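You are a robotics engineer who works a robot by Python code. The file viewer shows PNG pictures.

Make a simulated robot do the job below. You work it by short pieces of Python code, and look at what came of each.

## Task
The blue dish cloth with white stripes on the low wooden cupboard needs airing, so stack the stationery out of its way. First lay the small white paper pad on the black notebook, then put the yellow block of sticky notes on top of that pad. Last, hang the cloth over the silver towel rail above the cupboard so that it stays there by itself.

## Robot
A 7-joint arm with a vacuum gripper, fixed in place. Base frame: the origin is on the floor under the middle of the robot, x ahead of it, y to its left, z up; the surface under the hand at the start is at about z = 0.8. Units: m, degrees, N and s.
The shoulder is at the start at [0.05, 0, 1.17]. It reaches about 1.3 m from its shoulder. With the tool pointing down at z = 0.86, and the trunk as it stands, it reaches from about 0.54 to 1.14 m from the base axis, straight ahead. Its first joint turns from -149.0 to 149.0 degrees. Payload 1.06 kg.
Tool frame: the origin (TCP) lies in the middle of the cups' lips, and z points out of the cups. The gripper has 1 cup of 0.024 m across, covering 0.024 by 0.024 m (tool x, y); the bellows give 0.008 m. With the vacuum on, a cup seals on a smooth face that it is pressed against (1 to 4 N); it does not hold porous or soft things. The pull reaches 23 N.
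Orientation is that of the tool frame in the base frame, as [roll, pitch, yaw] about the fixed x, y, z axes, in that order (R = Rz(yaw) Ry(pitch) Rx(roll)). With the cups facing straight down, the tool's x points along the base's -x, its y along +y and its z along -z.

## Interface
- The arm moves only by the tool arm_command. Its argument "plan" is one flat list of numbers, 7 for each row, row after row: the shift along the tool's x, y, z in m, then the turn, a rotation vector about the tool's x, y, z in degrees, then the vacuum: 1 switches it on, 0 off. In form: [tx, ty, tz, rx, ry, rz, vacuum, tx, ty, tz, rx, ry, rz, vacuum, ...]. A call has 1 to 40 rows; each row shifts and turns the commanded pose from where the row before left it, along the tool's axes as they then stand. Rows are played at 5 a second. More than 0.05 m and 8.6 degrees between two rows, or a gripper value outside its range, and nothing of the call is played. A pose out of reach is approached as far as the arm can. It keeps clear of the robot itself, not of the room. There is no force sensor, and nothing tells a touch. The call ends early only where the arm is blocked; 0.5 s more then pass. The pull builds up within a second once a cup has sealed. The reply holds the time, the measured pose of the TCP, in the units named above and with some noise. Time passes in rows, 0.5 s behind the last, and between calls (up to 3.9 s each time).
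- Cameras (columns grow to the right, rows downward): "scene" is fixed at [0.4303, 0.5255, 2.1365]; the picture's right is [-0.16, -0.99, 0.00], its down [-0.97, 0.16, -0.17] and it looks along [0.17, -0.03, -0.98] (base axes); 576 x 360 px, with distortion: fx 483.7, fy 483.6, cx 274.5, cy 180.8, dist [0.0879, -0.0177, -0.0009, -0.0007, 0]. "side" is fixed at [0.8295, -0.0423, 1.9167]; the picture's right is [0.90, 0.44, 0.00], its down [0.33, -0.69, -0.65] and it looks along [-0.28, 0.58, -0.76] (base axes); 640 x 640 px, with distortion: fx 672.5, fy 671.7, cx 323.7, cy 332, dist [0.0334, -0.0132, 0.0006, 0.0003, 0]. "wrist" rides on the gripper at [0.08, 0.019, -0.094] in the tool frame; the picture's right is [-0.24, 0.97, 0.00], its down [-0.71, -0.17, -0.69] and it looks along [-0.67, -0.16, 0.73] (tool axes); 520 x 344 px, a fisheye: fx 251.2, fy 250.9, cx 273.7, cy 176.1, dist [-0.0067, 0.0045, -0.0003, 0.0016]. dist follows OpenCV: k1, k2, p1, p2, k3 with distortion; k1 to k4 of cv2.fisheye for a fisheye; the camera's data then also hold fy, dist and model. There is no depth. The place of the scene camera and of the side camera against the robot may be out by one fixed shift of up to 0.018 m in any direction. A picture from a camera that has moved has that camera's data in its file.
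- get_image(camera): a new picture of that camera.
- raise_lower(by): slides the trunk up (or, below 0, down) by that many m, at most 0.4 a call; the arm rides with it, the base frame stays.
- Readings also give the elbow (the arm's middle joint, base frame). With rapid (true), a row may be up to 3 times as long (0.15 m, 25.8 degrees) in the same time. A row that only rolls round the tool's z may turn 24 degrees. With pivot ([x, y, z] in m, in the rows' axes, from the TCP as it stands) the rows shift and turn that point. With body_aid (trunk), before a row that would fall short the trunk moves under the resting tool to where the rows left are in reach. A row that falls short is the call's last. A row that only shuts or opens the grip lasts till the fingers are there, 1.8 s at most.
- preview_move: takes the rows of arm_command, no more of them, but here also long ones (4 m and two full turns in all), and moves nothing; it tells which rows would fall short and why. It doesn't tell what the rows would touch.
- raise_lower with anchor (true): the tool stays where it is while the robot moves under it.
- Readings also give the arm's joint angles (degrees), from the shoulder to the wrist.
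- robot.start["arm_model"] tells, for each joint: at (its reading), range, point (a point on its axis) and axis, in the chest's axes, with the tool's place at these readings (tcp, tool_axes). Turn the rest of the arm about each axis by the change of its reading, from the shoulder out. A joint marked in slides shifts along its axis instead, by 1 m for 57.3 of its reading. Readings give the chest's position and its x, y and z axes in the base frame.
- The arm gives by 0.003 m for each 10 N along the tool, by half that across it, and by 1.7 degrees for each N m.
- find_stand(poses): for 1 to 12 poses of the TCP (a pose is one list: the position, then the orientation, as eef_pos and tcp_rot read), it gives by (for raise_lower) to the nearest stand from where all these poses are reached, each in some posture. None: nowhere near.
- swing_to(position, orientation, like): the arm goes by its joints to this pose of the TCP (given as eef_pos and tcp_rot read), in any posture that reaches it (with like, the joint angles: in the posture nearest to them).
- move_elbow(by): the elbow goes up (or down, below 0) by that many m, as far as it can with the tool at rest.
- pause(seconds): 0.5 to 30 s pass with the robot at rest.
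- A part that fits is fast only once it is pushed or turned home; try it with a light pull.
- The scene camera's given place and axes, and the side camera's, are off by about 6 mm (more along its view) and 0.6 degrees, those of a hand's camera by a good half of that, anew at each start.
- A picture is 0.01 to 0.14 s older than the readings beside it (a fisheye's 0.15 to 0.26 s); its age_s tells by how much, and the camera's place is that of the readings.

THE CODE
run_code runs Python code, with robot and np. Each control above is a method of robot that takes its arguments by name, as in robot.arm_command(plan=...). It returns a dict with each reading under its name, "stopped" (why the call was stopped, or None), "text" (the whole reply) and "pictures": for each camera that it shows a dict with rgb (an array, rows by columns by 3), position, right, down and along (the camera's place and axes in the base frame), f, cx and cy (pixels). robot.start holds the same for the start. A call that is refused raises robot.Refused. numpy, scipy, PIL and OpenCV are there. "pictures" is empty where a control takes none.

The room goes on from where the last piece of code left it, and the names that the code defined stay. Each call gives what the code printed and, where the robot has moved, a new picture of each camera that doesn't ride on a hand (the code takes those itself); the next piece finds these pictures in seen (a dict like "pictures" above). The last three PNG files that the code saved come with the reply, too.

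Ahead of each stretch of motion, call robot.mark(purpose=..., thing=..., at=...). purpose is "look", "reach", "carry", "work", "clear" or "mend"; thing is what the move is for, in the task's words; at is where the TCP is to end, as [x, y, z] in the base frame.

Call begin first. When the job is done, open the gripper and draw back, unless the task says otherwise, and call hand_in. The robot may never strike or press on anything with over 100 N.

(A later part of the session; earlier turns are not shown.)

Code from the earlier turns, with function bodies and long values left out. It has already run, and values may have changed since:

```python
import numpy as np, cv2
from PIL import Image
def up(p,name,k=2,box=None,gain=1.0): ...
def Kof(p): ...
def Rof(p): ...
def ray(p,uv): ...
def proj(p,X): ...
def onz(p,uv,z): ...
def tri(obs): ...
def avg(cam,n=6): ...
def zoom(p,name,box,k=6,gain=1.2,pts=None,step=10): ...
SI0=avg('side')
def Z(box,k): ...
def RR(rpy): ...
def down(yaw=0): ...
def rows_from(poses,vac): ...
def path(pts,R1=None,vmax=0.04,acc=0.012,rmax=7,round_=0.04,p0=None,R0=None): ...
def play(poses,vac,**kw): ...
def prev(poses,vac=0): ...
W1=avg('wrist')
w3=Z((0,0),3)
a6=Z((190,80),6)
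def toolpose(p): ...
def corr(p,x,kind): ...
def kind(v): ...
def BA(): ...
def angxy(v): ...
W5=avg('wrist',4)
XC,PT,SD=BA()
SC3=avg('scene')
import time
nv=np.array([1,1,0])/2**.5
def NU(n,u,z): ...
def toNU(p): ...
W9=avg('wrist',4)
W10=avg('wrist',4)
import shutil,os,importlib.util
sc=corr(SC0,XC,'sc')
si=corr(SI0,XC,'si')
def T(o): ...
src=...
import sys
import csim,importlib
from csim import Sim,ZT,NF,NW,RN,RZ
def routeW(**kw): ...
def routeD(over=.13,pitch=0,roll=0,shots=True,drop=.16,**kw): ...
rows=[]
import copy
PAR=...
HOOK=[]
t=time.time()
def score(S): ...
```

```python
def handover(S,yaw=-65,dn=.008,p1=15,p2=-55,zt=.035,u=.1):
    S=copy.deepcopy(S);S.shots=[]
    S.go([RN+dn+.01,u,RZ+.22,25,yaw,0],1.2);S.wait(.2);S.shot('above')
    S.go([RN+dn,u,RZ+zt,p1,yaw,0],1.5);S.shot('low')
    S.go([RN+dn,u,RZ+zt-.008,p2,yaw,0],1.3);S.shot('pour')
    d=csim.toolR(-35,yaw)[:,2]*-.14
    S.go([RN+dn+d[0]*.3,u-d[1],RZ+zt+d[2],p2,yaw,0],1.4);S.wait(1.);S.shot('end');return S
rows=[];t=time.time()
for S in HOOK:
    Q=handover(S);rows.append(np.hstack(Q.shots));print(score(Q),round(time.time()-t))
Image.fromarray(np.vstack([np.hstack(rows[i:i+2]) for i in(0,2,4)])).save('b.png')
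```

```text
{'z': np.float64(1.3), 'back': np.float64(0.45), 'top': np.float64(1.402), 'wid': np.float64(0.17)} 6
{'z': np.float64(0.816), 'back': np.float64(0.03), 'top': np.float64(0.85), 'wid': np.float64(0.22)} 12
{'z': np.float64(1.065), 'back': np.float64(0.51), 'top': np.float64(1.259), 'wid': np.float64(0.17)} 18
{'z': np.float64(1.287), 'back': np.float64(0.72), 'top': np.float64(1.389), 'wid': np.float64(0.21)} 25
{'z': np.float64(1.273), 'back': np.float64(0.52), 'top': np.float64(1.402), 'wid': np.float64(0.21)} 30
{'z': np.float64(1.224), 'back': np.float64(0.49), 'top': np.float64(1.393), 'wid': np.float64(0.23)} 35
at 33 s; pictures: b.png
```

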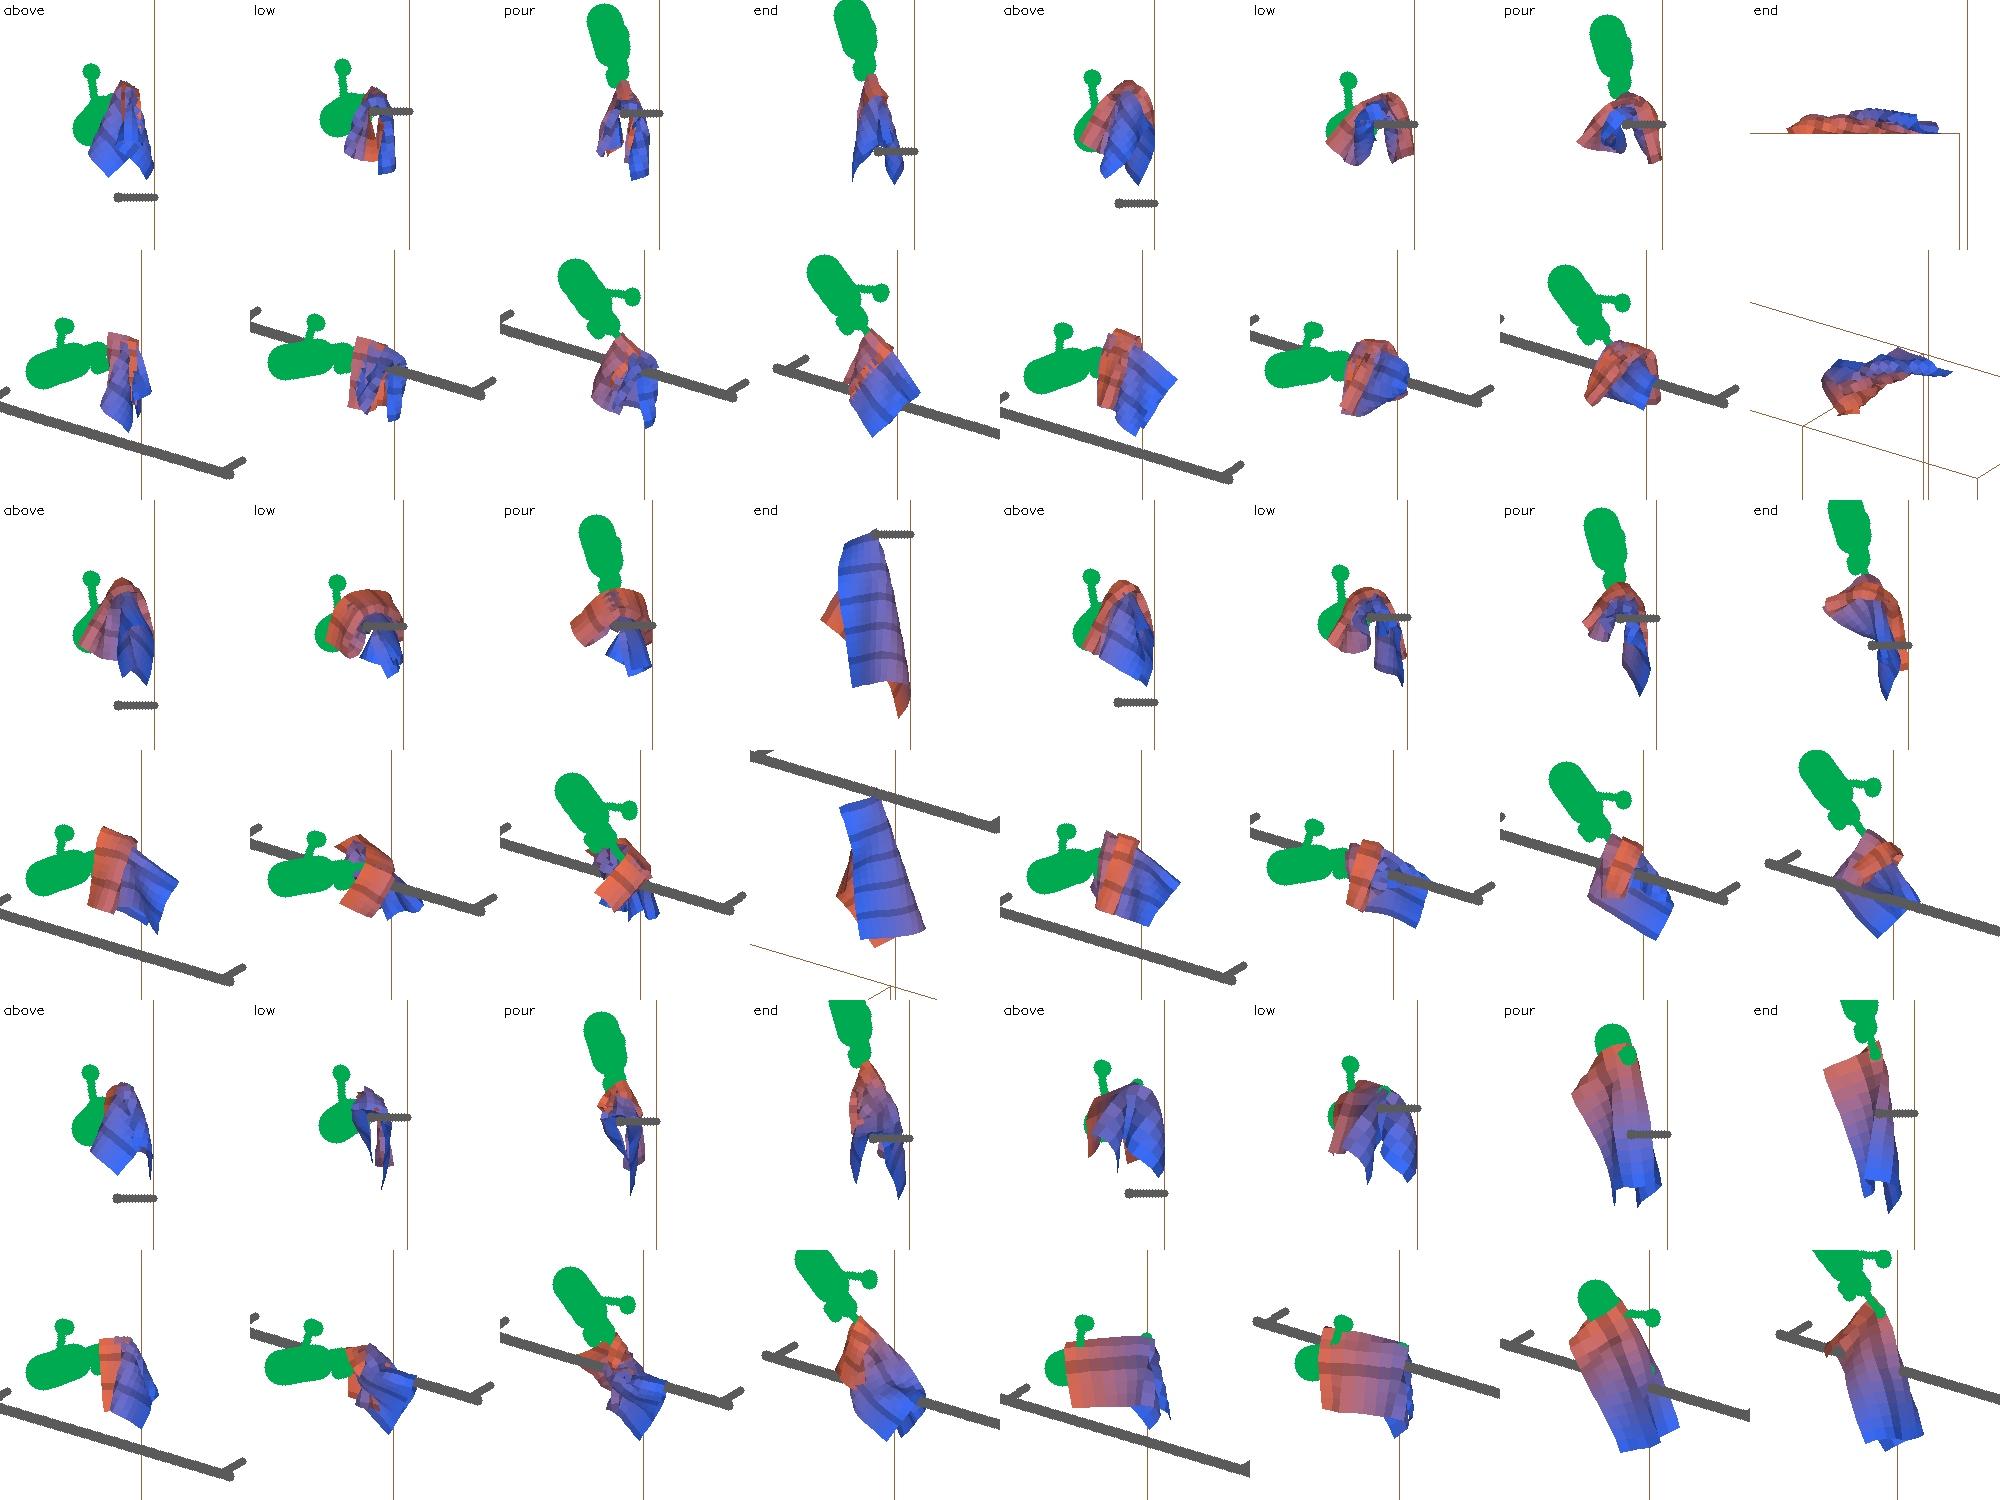

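```python
zoom(SI0,'a.png',(215,470,315,640),7,gain=2.0)
zoom(SC3,'b.png',(280,205,350,285),12,gain=1.8)
zoom(W10,'c.png',(120,0,300,320),4,gain=1.8)
```

```text
at 33 s; pictures: a.png, b.png, c.png
```

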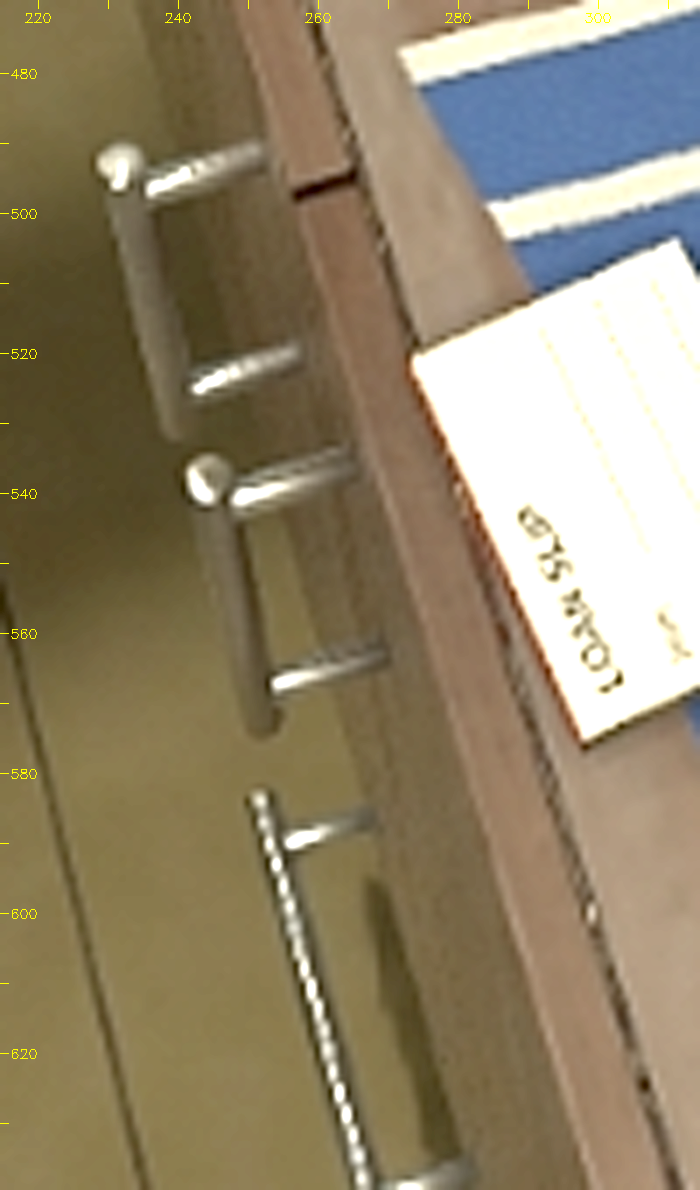

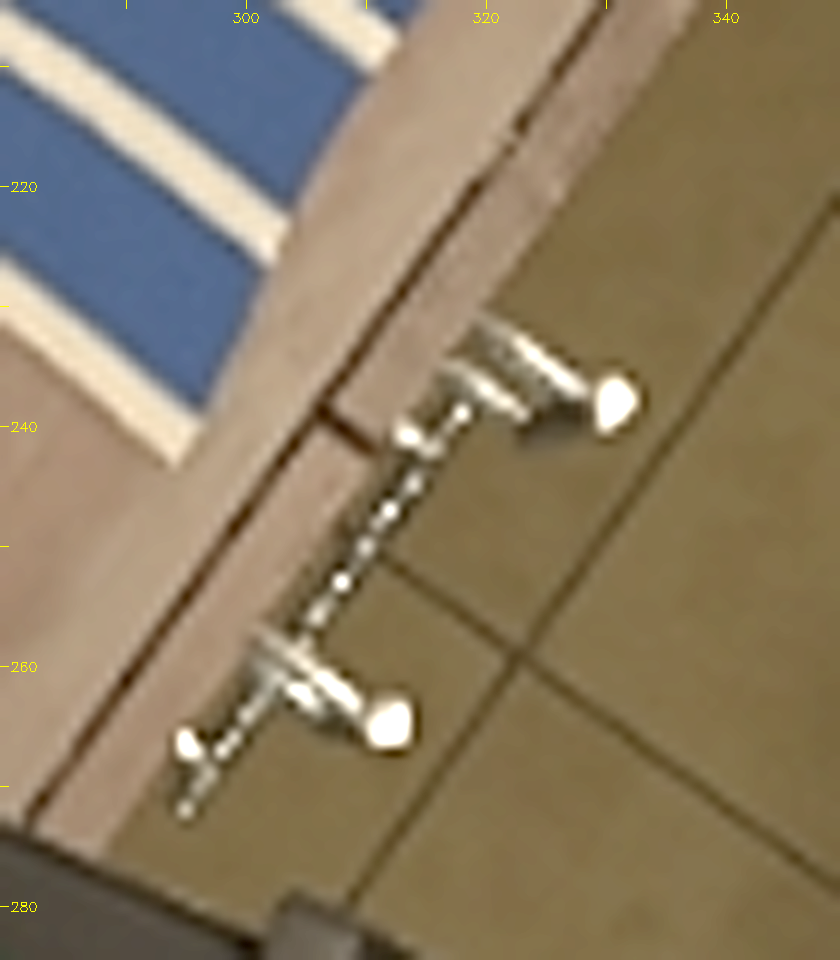

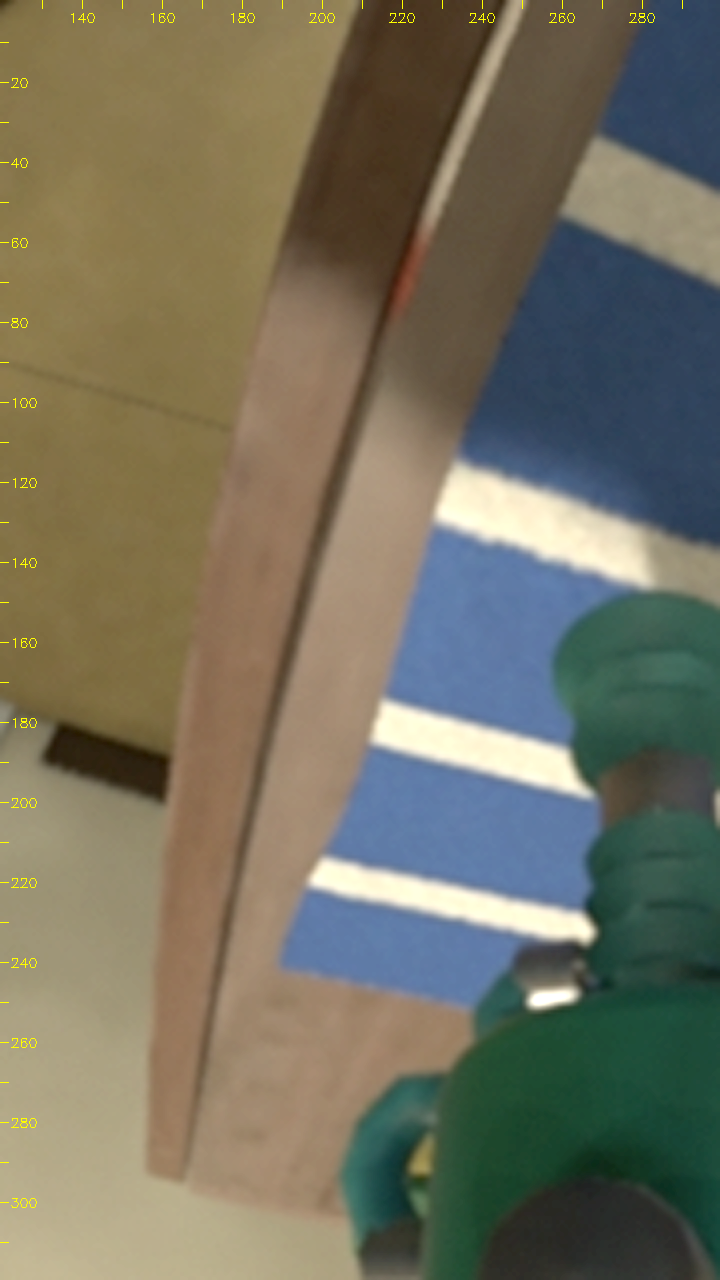

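```python
a=Z((215,470),7);b=Z((280,205),12);c=Z((120,0),4)
print('handleL top',T([(sc,b(388,724)),(si,a(121,165))]))
print('handleR top',T([(sc,b(616,403)),(si,a(209,478))]))
print('handleR low post',T([(sc,b(528,420)),(si,a(262,690))]))
print('hbar end',T([(sc,b(183,812)),(si,a(258,795))]))
print('split front',T([(sc,b(377,452)),(si,a(294,196))]),'split back',T([(sc,b(322,410)),(si,a(356,178))]))
def onn(p,uv,n):
    d=ray(p,uv);o=p['position'];return toNU(o+d*(n-o@nv)/(d@nv))
print('R bar bottom',onn(si,a(264,735),0.575),'post roots',onn(si,a(355,462),0.614),onn(si,a(388,655),0.614))
w10=corr(W10,XC,'w');w9=corr(W9,XC,'w');w1=corr(W1,XC,'w');w5=corr(W5,XC,'w')
for z in(.790,.794,.798):
    print(z,'w10',[toNU(onz(w10,u,z))[:2].round(4).tolist() for u in(c(358,0),c(283,250),c(225,450),c(167,790),c(148,1100))])
    print('  w9',[toNU(onz(w9,u,z))[:2].round(4).tolist() for u in(w3(407,0),w3(366,250),w3(358,500),w3(385,750))])
    print('  si',[toNU(onz(si,u,z))[:2].round(4).tolist() for u in(a(243,20),a(396,550),a(585,1170))],'sc',[toNU(onz(sc,u,z))[:2].round(4).tolist() for u in(b(700,5),b(478,312),b(105,858))])
    print('  top edge w10',[toNU(onz(w10,u,z))[:2].round(4).tolist() for u in(c(525,0),c(420,290),c(325,540),c(253,820))])
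print('sponge',[toNU(onz(sc,a6(*u),.828)).round(3) for u in((990,75),(1108,125),(1025,300),(905,243))])
```

```text
handleL top (array([0.577 , 0.004 , 0.7503]), [[-0.1, -0.1], [-0.1, -0.0]])
handleR top (array([0.5766, 0.0984, 0.7534]), [[-0.2, -0.2], [-0.4, 0.0]])
handleR low post (array([0.5807, 0.098 , 0.6047]), [[0.4, 0.4], [0.9, -0.2]])
hbar end (array([ 0.5774, -0.0314,  0.1817]), [[0.2, 0.1], [0.3, -0.1]])
split front (array([0.6169, 0.0512, 0.7959]), [[0.1, 0.1], [0.3, -0.1]]) split back (array([0.6332, 0.0517, 0.7961]), [[0.1, 0.1], [0.1, -0.0]])
R bar bottom [0.575      0.13471121 0.66866855] post roots [0.614      0.10710642 0.75400364] [0.614      0.11077689 0.63246351]
0.79 w10 [[0.616, 0.1161], [0.6167, 0.1547], [0.6152, 0.1915], [0.6144, 0.2828], [0.6145, 0.4782]]
  w9 [[0.614, 0.1183], [0.6137, 0.1578], [0.6132, 0.2135], [0.6132, 0.3252]]
  si [[0.6174, -0.0055], [0.6155, 0.1479], [0.6158, 0.3006]] sc [[0.6154, 0.1831], [0.6167, 0.0925], [0.6151, -0.0612]]
  top edge w10 [[0.6369, 0.1091], [0.6381, 0.1542], [0.6358, 0.2031], [0.6354, 0.2843]]
0.794 w10 [[0.6168, 0.1156], [0.6174, 0.1531], [0.616, 0.1888], [0.6153, 0.2775], [0.6154, 0.4674]]
  w9 [[0.616, 0.1175], [0.6157, 0.1554], [0.6153, 0.2089], [0.6153, 0.3161]]
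  si [[0.6172, -0.0033], [0.6152, 0.1495], [0.6156, 0.3017]] sc [[0.6155, 0.1824], [0.6168, 0.0921], [0.6152, -0.0612]]
  top edge w10 [[0.6371, 0.1088], [0.6383, 0.1527], [0.636, 0.2001], [0.6356, 0.279]]
0.798 w10 [[0.6176, 0.1151], [0.6182, 0.1515], [0.6169, 0.1862], [0.6161, 0.2723], [0.6162, 0.4566]]
  w9 [[0.618, 0.1167], [0.6178, 0.1531], [0.6173, 0.2043], [0.6173, 0.307]]
  si [[0.6169, -0.0011], [0.615, 0.1512], [0.6154, 0.3028]] sc [[0.6157, 0.1816], [0.617, 0.0916], [0.6154, -0.0612]]
  top edge w10 [[0.6373, 0.1084], [0.6384, 0.1511], [0.6363, 0.1971], [0.6359, 0.2737]]
sponge [array([0.764, 0.474, 0.828]), array([0.704, 0.486, 0.828]), array([0.687, 0.392, 0.828]), array([0.749, 0.382, 0.828])]
at 33 s; pictures: none, as the robot has not moved
```

```python
src2=src.replace("NF=0.614","NF=0.616").replace("(NW,-.338,RZ),.008)]","(NW,-.338,RZ),.008)]+[g for w in(-.004,-.098) for g in(((.577,w,.59),(.577,w,.75),.006),((.577,w,.735),(NF,w,.735),.005),((.577,w,.607),(NF,w,.607),.005))]")
i0=src2.index("        pr=.004");i1=src2.index("        if lo[2]<ZT:")
body=src2[i0:i1]
new='''        lo,hi=X.min(0)-.05,X.max(0)+.05
        q4=lambda Y:((Y[1:,1:]+Y[:-1,1:]+Y[1:,:-1]+Y[:-1,:-1])*.25).reshape(-1,3)
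        C=q4(X.reshape(N,N,3));XX=np.vstack([X,C]);XX0=np.vstack([X0,q4(x)])
        s.coll(XX,XX0,P,R,mv,lo,hi)
        dC=(XX[N*N:]-C).reshape(N-1,N-1,3);X=XX[:N*N].copy();Y=X.reshape(N,N,3)
        if dC.any():
            w=(np.abs(dC).sum(-1,keepdims=True)>0)*1.;A=np.zeros((N,N,3));Wt=np.zeros((N,N,1))
            for sa in(slice(1,None),slice(None,-1)):
                for sb in(slice(1,None),slice(None,-1)): A[sa,sb]+=dC;Wt[sa,sb]+=w
            Y+=A/np.maximum(Wt,1)
'''
src2=src2[:i0]+new+src2[i1:]
body=body.replace("        lo,hi=X.min(0)-.05,X.max(0)+.05\n","").replace("pr=.004","pr=.003 if s.N>16 else .005")
src2=src2.replace("    def put(s,q)","    def coll(s,X,X0,P,R,mv,lo,hi):\n"+body+"    def put(s,q)").replace("for A,B,L,st in s.groups:","for A,B,L,st in s.groups+s.groups[:4]:")
open('csim.py','w').write(src2);importlib.reload(csim)
from csim import Sim,ZT,NF,NW,RN,RZ
print(csim.toolR(0,0,90)[:,0],csim.toolR(-90,0,90)[:,0])
def routeD2(over=.10,roll=90,u1=.215,u2=.27,zb=.585,**kw):
    S=Sim(**kw);n1=.645+over
    S.put([n1,.168,ZT+.008,-90,0,roll]);S.wait(.05);S.pinch(4,rot=True)
    S.go([NF+.004,u1,ZT+.008,-90,0,roll],1.5)
    S.go([NF-.004,u1,ZT+.004,-45,0,roll],.6);S.go([NF-.008,u1,ZT-.005,0,0,roll],.6);S.shot('edge')
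    S.go([NF-.008,u1,ZT-.10,0,0,roll],1.2);S.shot('mid')
    S.go([NF-.008,u2,zb,0,0,roll],1.5);S.wait(.3);S.shot('down')
    S.go([NF-.012,u2,zb,40,0,roll],.8);S.free()
    S.go([NF-.10,u2,zb+.1,55,0,roll],1.);S.shot('off');return S
PAR=[dict(c=.008,selfc=False),dict(c=.012),dict(c=.025),dict(c=.018,mu_t=.3,mu_c=.7,mu_r=.3),dict(c=.016,selfc=False,mu_t=.6,mu_c=1.3,mu_r=.4,seed=3),dict(c=.012,N=13,mu_r=.35,seed=2,selfc=False)]
t=time.time();rows=[];HOOK=[]
for kw in PAR:
    S=routeD2(**kw);rows.append(np.hstack(S.shots));HOOK.append(S);print(kw,round(time.time()-t),S.x[...,2].mean().round(3))
Image.fromarray(np.vstack([np.hstack(rows[i:i+2]) for i in(0,2,4)])).save('b.png')
```

```text
Traceback (most recent call last):
  File "code26", line 19, in <module>
    open('csim.py','w').write(src2);importlib.reload(csim)
                                    ~~~~~~~~~~~~~~~~^^^^^^
ImportError: module csim not in sys.modules
at 33 s; pictures: none, as the robot has not moved
```

```python
import types
csim=types.ModuleType('csim');exec(src2,csim.__dict__)
Sim,ZT,NF,NW,RN,RZ=csim.Sim,csim.ZT,csim.NF,csim.NW,csim.RN,csim.RZ
print(csim.toolR(0,0,90)[:,0],csim.toolR(-90,0,90)[:,0])
def routeD2(over=.10,roll=90,u1=.215,u2=.27,zb=.585,**kw):
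    S=Sim(**kw);n1=.645+over
    S.put([n1,.168,ZT+.008,-90,0,roll]);S.wait(.05);S.pinch(4,rot=True)
    S.go([NF+.004,u1,ZT+.008,-90,0,roll],1.5)
    S.go([NF-.004,u1,ZT+.004,-45,0,roll],.6);S.go([NF-.008,u1,ZT-.005,0,0,roll],.6);S.shot('edge')
    S.go([NF-.008,u1,ZT-.10,0,0,roll],1.2);S.shot('mid')
    S.go([NF-.008,u2,zb,0,0,roll],1.5);S.wait(.3);S.shot('down')
    S.go([NF-.012,u2,zb,40,0,roll],.8);S.free()
    S.go([NF-.10,u2,zb+.1,55,0,roll],1.);S.shot('off');return S
PAR=[dict(c=.008,selfc=False),dict(c=.012),dict(c=.025),dict(c=.018,mu_t=.3,mu_c=.7,mu_r=.3),dict(c=.016,selfc=False,mu_t=.6,mu_c=1.3,mu_r=.4,seed=3),dict(c=.012,N=13,mu_r=.35,seed=2,selfc=False)]
t=time.time();rows=[];HOOK=[]
for kw in PAR:
    S=routeD2(**kw);rows.append(np.hstack(S.shots));HOOK.append(S);print(kw,round(time.time()-t),S.x[...,2].mean().round(3))
Image.fromarray(np.vstack([np.hstack(rows[i:i+2]) for i in(0,2,4)])).save('b.png')
```

```text
[ 0.00000000e+00 -1.00000000e+00  2.22044605e-16] [ 2.22044605e-16 -1.00000000e+00  4.93038066e-32]
{'c': 0.008, 'selfc': False} 14 0.613
{'c': 0.012} 29 0.626
{'c': 0.025} 43 0.624
{'c': 0.018, 'mu_t': 0.3, 'mu_c': 0.7, 'mu_r': 0.3} 59 0.604
{'c': 0.016, 'selfc': False, 'mu_t': 0.6, 'mu_c': 1.3, 'mu_r': 0.4, 'seed': 3} 73 0.615
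{'c': 0.012, 'N': 13, 'mu_r': 0.35, 'seed': 2, 'selfc': False} 83 0.621
at 33 s; pictures: b.png
```

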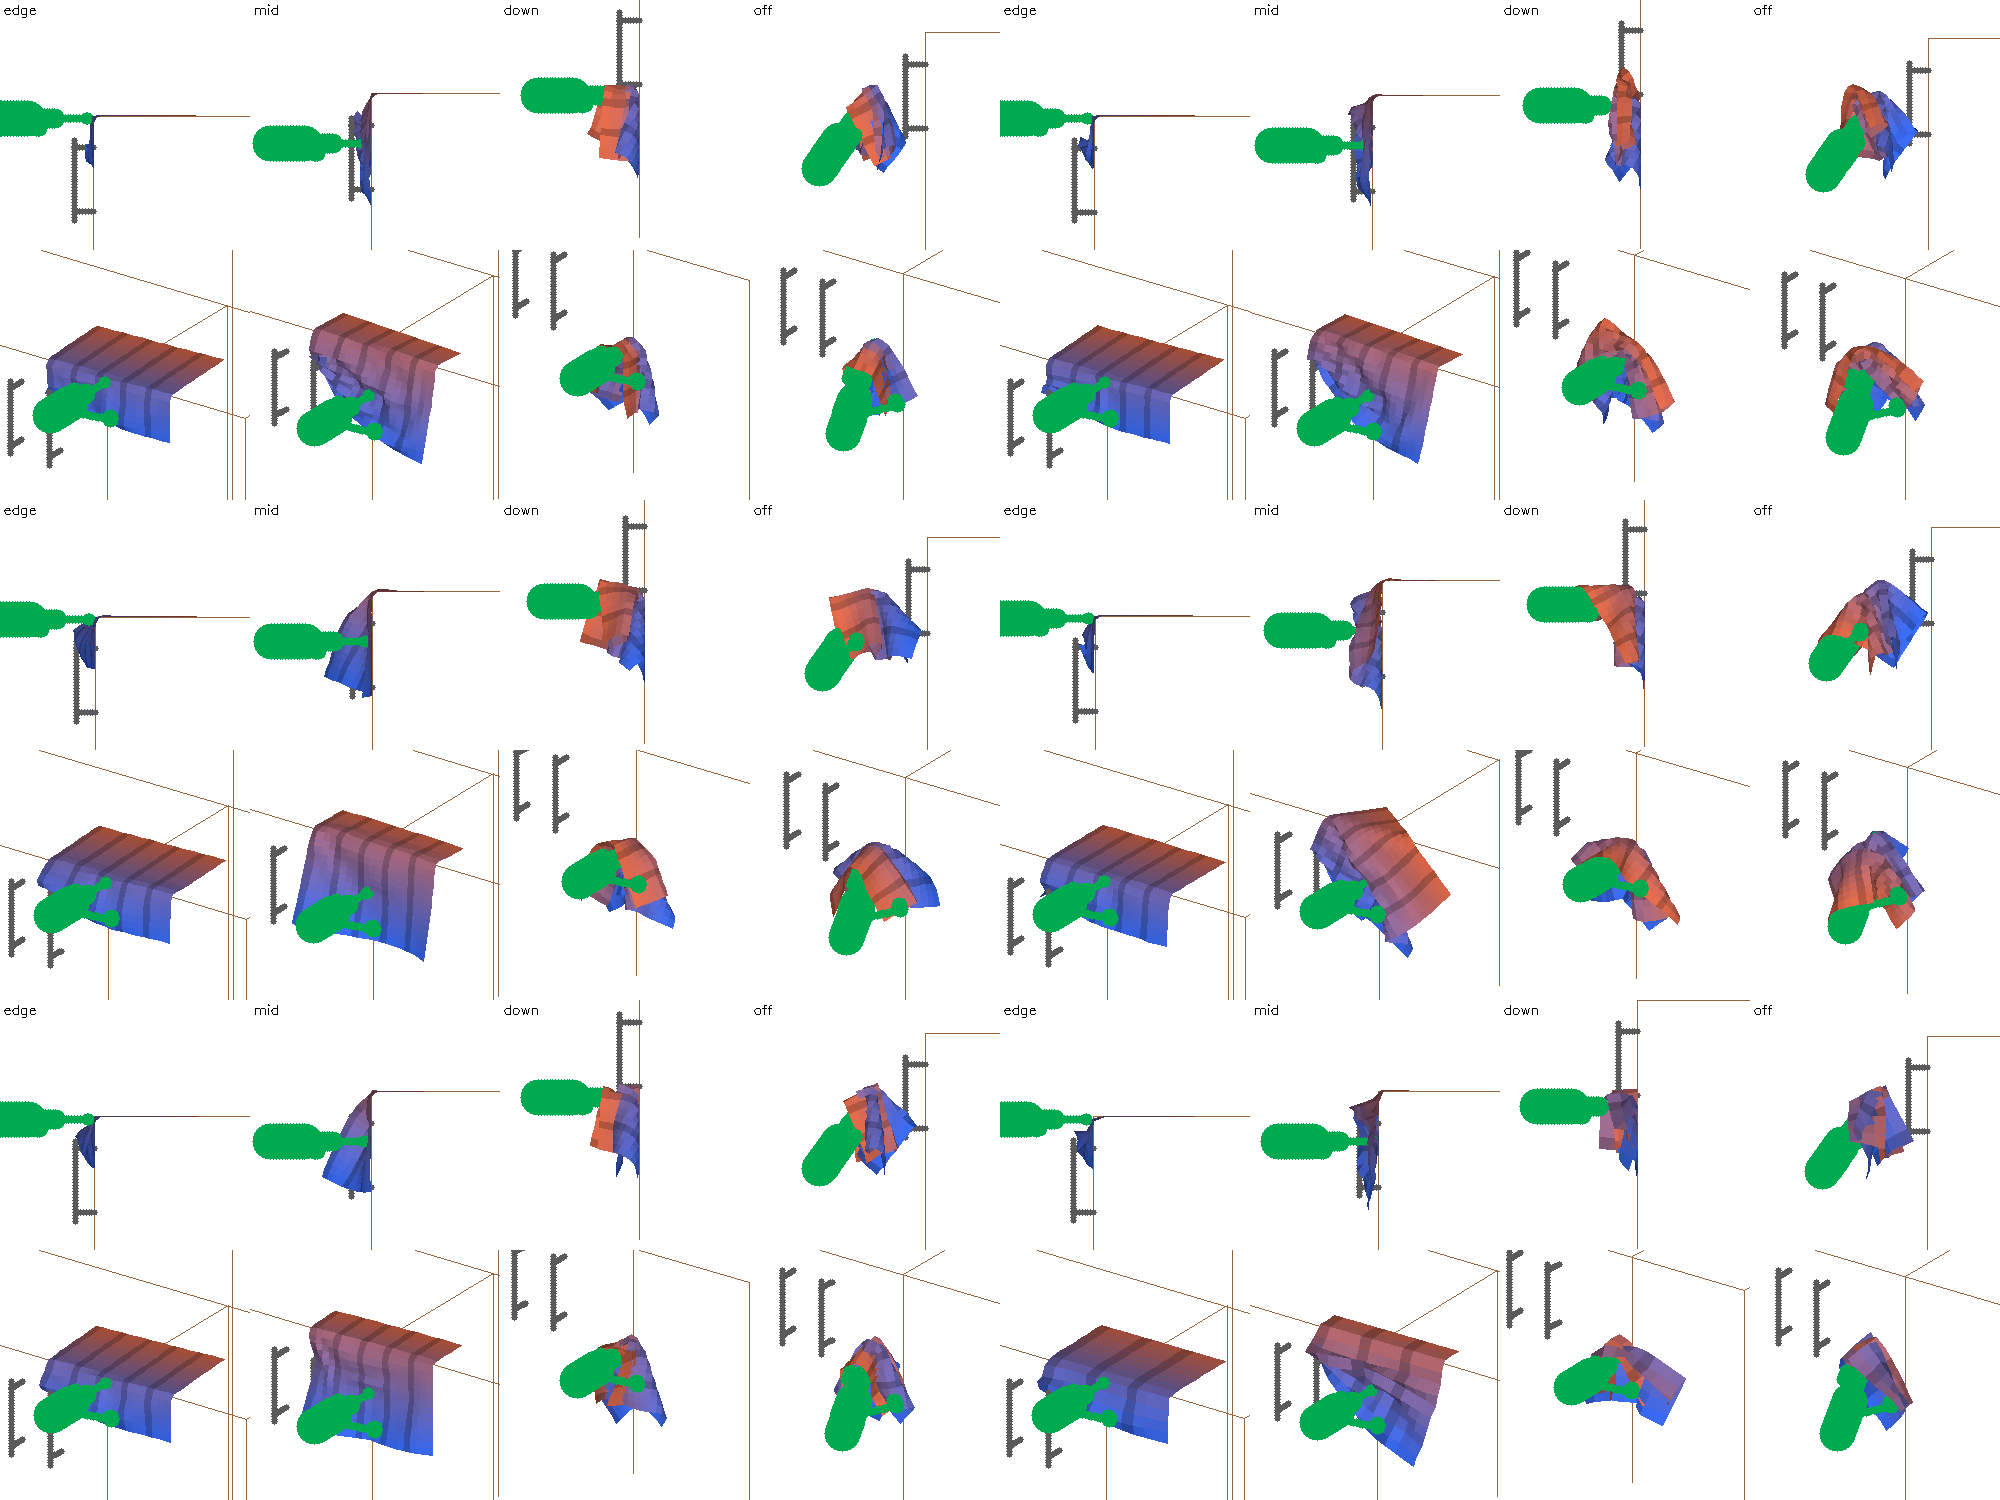

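```python
def clone(S):
    Q=Sim.__new__(Sim);Q.__dict__.update({k:(v.copy() if isinstance(v,np.ndarray) else v) for k,v in S.__dict__.items()});Q.shots=[];return Q
UP=[];t=time.time()
for S in HOOK:
    S=clone(S);S.go([.52,.24,1.05,55,0,90],1.1);S.go([.85,.12,1.46,40,-65,90],1.6);S.go([RN+.015,.10,RZ+.21,25,-70,90],.9);S.wait(.2)
    S.shot('above');S.go([RN+.008,.1,RZ+.04,12,-70,90],1.4);S.shot('low');UP.append(S);print(round(time.time()-t),{k:float(v) for k,v in score(S).items()})
Image.fromarray(np.vstack([np.hstack([S.shots[i] for S in UP]) for i in(0,1)])).save('a.png')
```

```text
7 {'z': 1.24, 'back': 0.58, 'top': 1.315, 'wid': 0.17}
16 {'z': 1.252, 'back': 0.43, 'top': 1.326, 'wid': 0.19}
25 {'z': 1.238, 'back': 0.5, 'top': 1.309, 'wid': 0.25}
33 {'z': 1.238, 'back': 0.54, 'top': 1.303, 'wid': 0.3}
39 {'z': 1.231, 'back': 0.66, 'top': 1.31, 'wid': 0.18}
44 {'z': 1.244, 'back': 0.47, 'top': 1.307, 'wid': 0.12}
at 33 s; pictures: a.png
```

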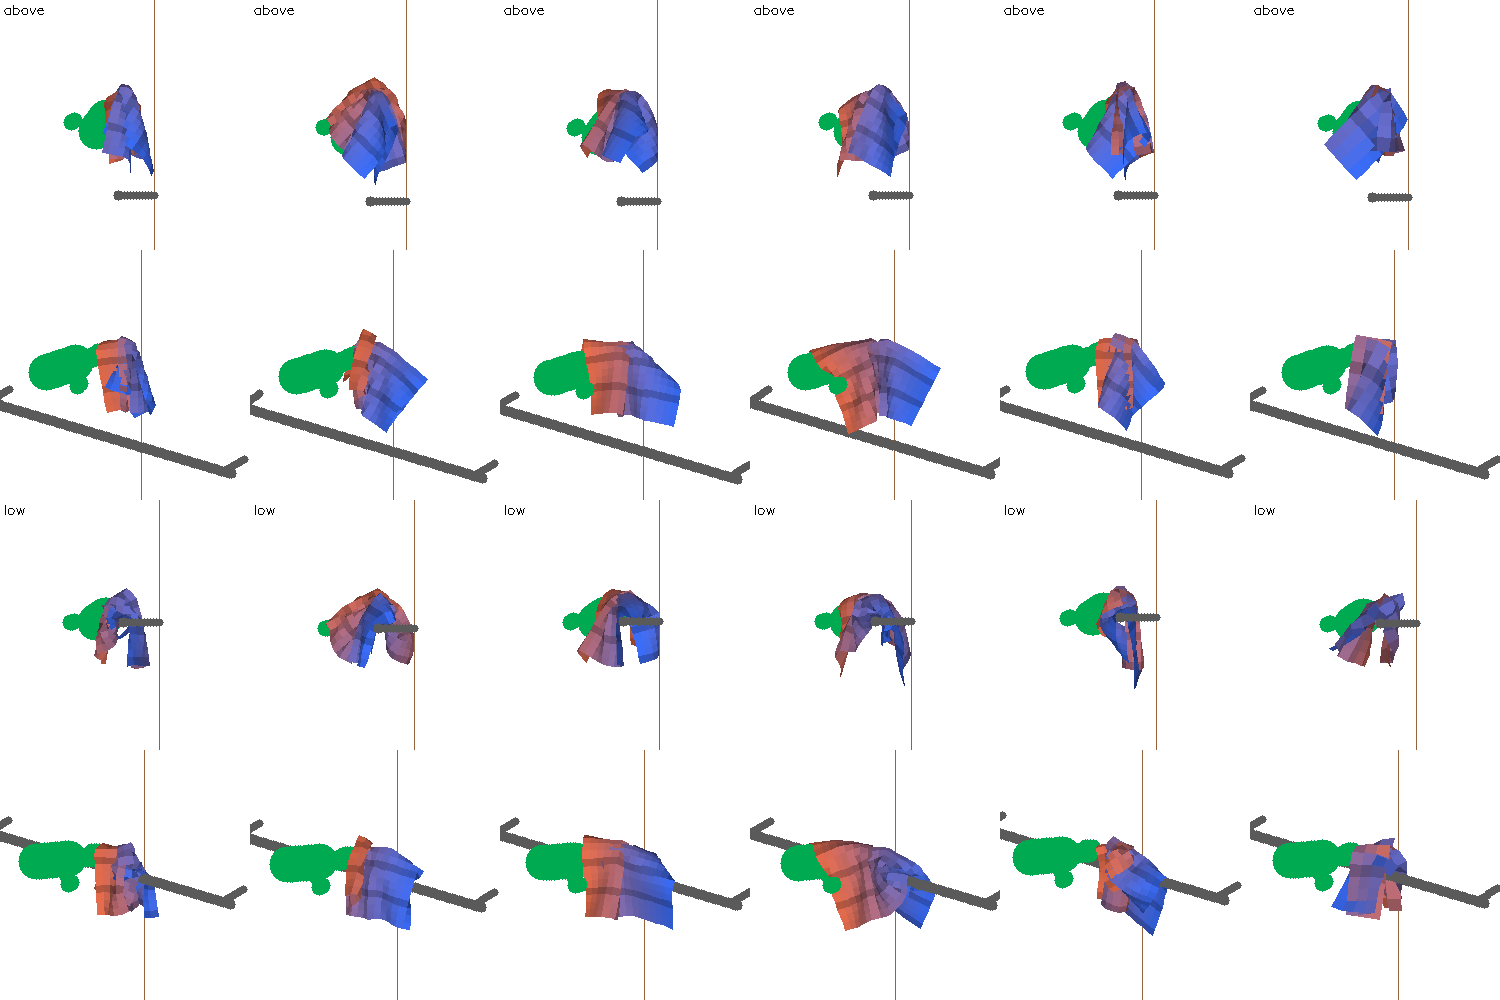

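```python
def relA(S):
    S.go([RN+.003,.1,RZ+.03,-85,-70,90],1.5);S.go([RN,.08,RZ+.2,-85,-70,90],1.3);S.wait(.7)
def relB(S):
    S.go([RN+.003,.1,RZ+.03,-35,-78,90],.9);S.go([RN-.005,-.08,RZ+.045,-40,-78,90],1.6);S.go([RN-.05,-.12,RZ+.15,-40,-78,90],.6);S.wait(.5)
def relC(S):
    S.go([RN+.003,.1,RZ+.03,-60,-80,90],1.2);S.go([RN,-.08,RZ+.035,-80,-80,90],1.6);S.go([RN-.03,-.12,RZ+.15,-80,-80,90],.6);S.wait(.4)
rows=[];t=time.time()
for f in(relA,relB,relC):
    ims=[]
    for S in UP:
        Q=clone(S);f(Q);ims.append(Q.shot(f.__name__));print(f.__name__,round(time.time()-t),{k:float(v) for k,v in score(Q).items()})
    rows.append(np.hstack(ims))
Image.fromarray(np.vstack(rows)).save('b.png')
```

```text
relA 4 {'z': 0.811, 'back': 0.78, 'top': 0.849, 'wid': 0.14}
relA 9 {'z': 0.82, 'back': 0.04, 'top': 0.867, 'wid': 0.24}
relA 16 {'z': 1.196, 'back': 0.48, 'top': 1.273, 'wid': 0.22}
relA 23 {'z': 0.814, 'back': 0.37, 'top': 0.859, 'wid': 0.32}
relA 27 {'z': 1.189, 'back': 0.56, 'top': 1.269, 'wid': 0.18}
relA 30 {'z': 1.287, 'back': 0.57, 'top': 1.396, 'wid': 0.21}
relB 34 {'z': 0.808, 'back': 0.83, 'top': 0.84, 'wid': 0.12}
relB 39 {'z': 0.84, 'back': 0.02, 'top': 0.898, 'wid': 0.24}
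relB 46 {'z': 1.349, 'back': 0.13, 'top': 1.461, 'wid': 0.22}
relB 50 {'z': 0.816, 'back': 0.49, 'top': 0.852, 'wid': 0.42}
relB 55 {'z': 1.326, 'back': 0.2, 'top': 1.425, 'wid': 0.16}
relB 58 {'z': 0.938, 'back': 0.05, 'top': 1.091, 'wid': 0.21}
relC 62 {'z': 0.814, 'back': 0.68, 'top': 0.849, 'wid': 0.22}
relC 66 {'z': 0.82, 'back': 0.04, 'top': 0.869, 'wid': 0.19}
relC 71 {'z': 1.196, 'back': 0.49, 'top': 1.272, 'wid': 0.22}
relC 76 {'z': 0.824, 'back': 0.6, 'top': 0.883, 'wid': 0.34}
relC 80 {'z': 1.185, 'back': 0.39, 'top': 1.261, 'wid': 0.21}
relC 83 {'z': 1.213, 'back': 0.46, 'top': 1.283, 'wid': 0.15}
at 33 s; pictures: b.png
```

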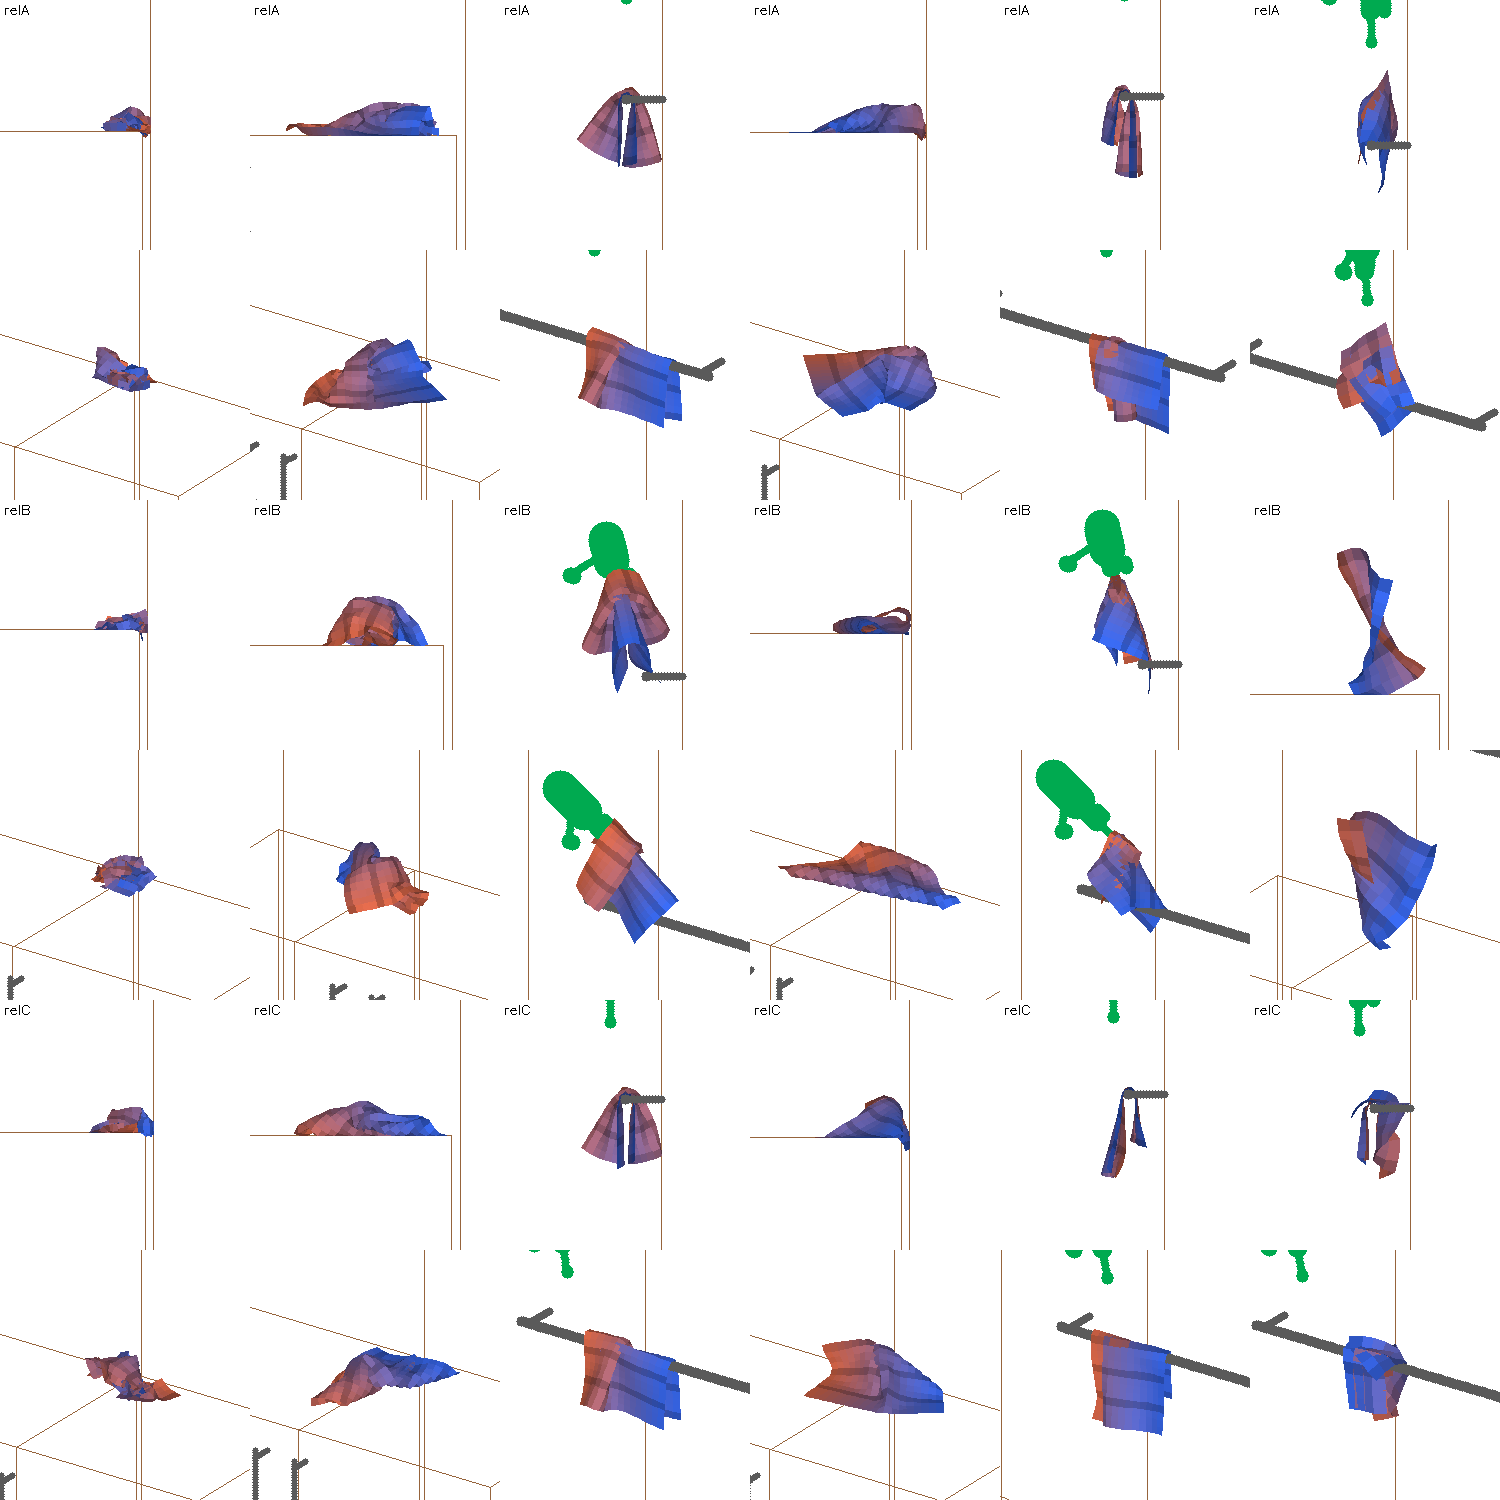

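```python
rows=[]
for i in(0,1,3):
    S=clone(UP[i]);S.shot('low',span=.4)
    S.go([RN+.005,.1,RZ+.035,-25,-75,90],.7);S.shot('-25',span=.4)
    S.go([RN+.003,.1,RZ+.03,-60,-80,90],.7);S.shot('-60',span=.4)
    for k,u in enumerate((.07,.04,.0,-.04)):
        S.go([RN,u,RZ+.032,-65-5*k,-80,90],.5);S.shot(str(u),span=.4)
    rows.append(np.hstack(S.shots))
Image.fromarray(np.vstack(rows)).save('b.png')
```

```text
at 33 s; pictures: b.png
```

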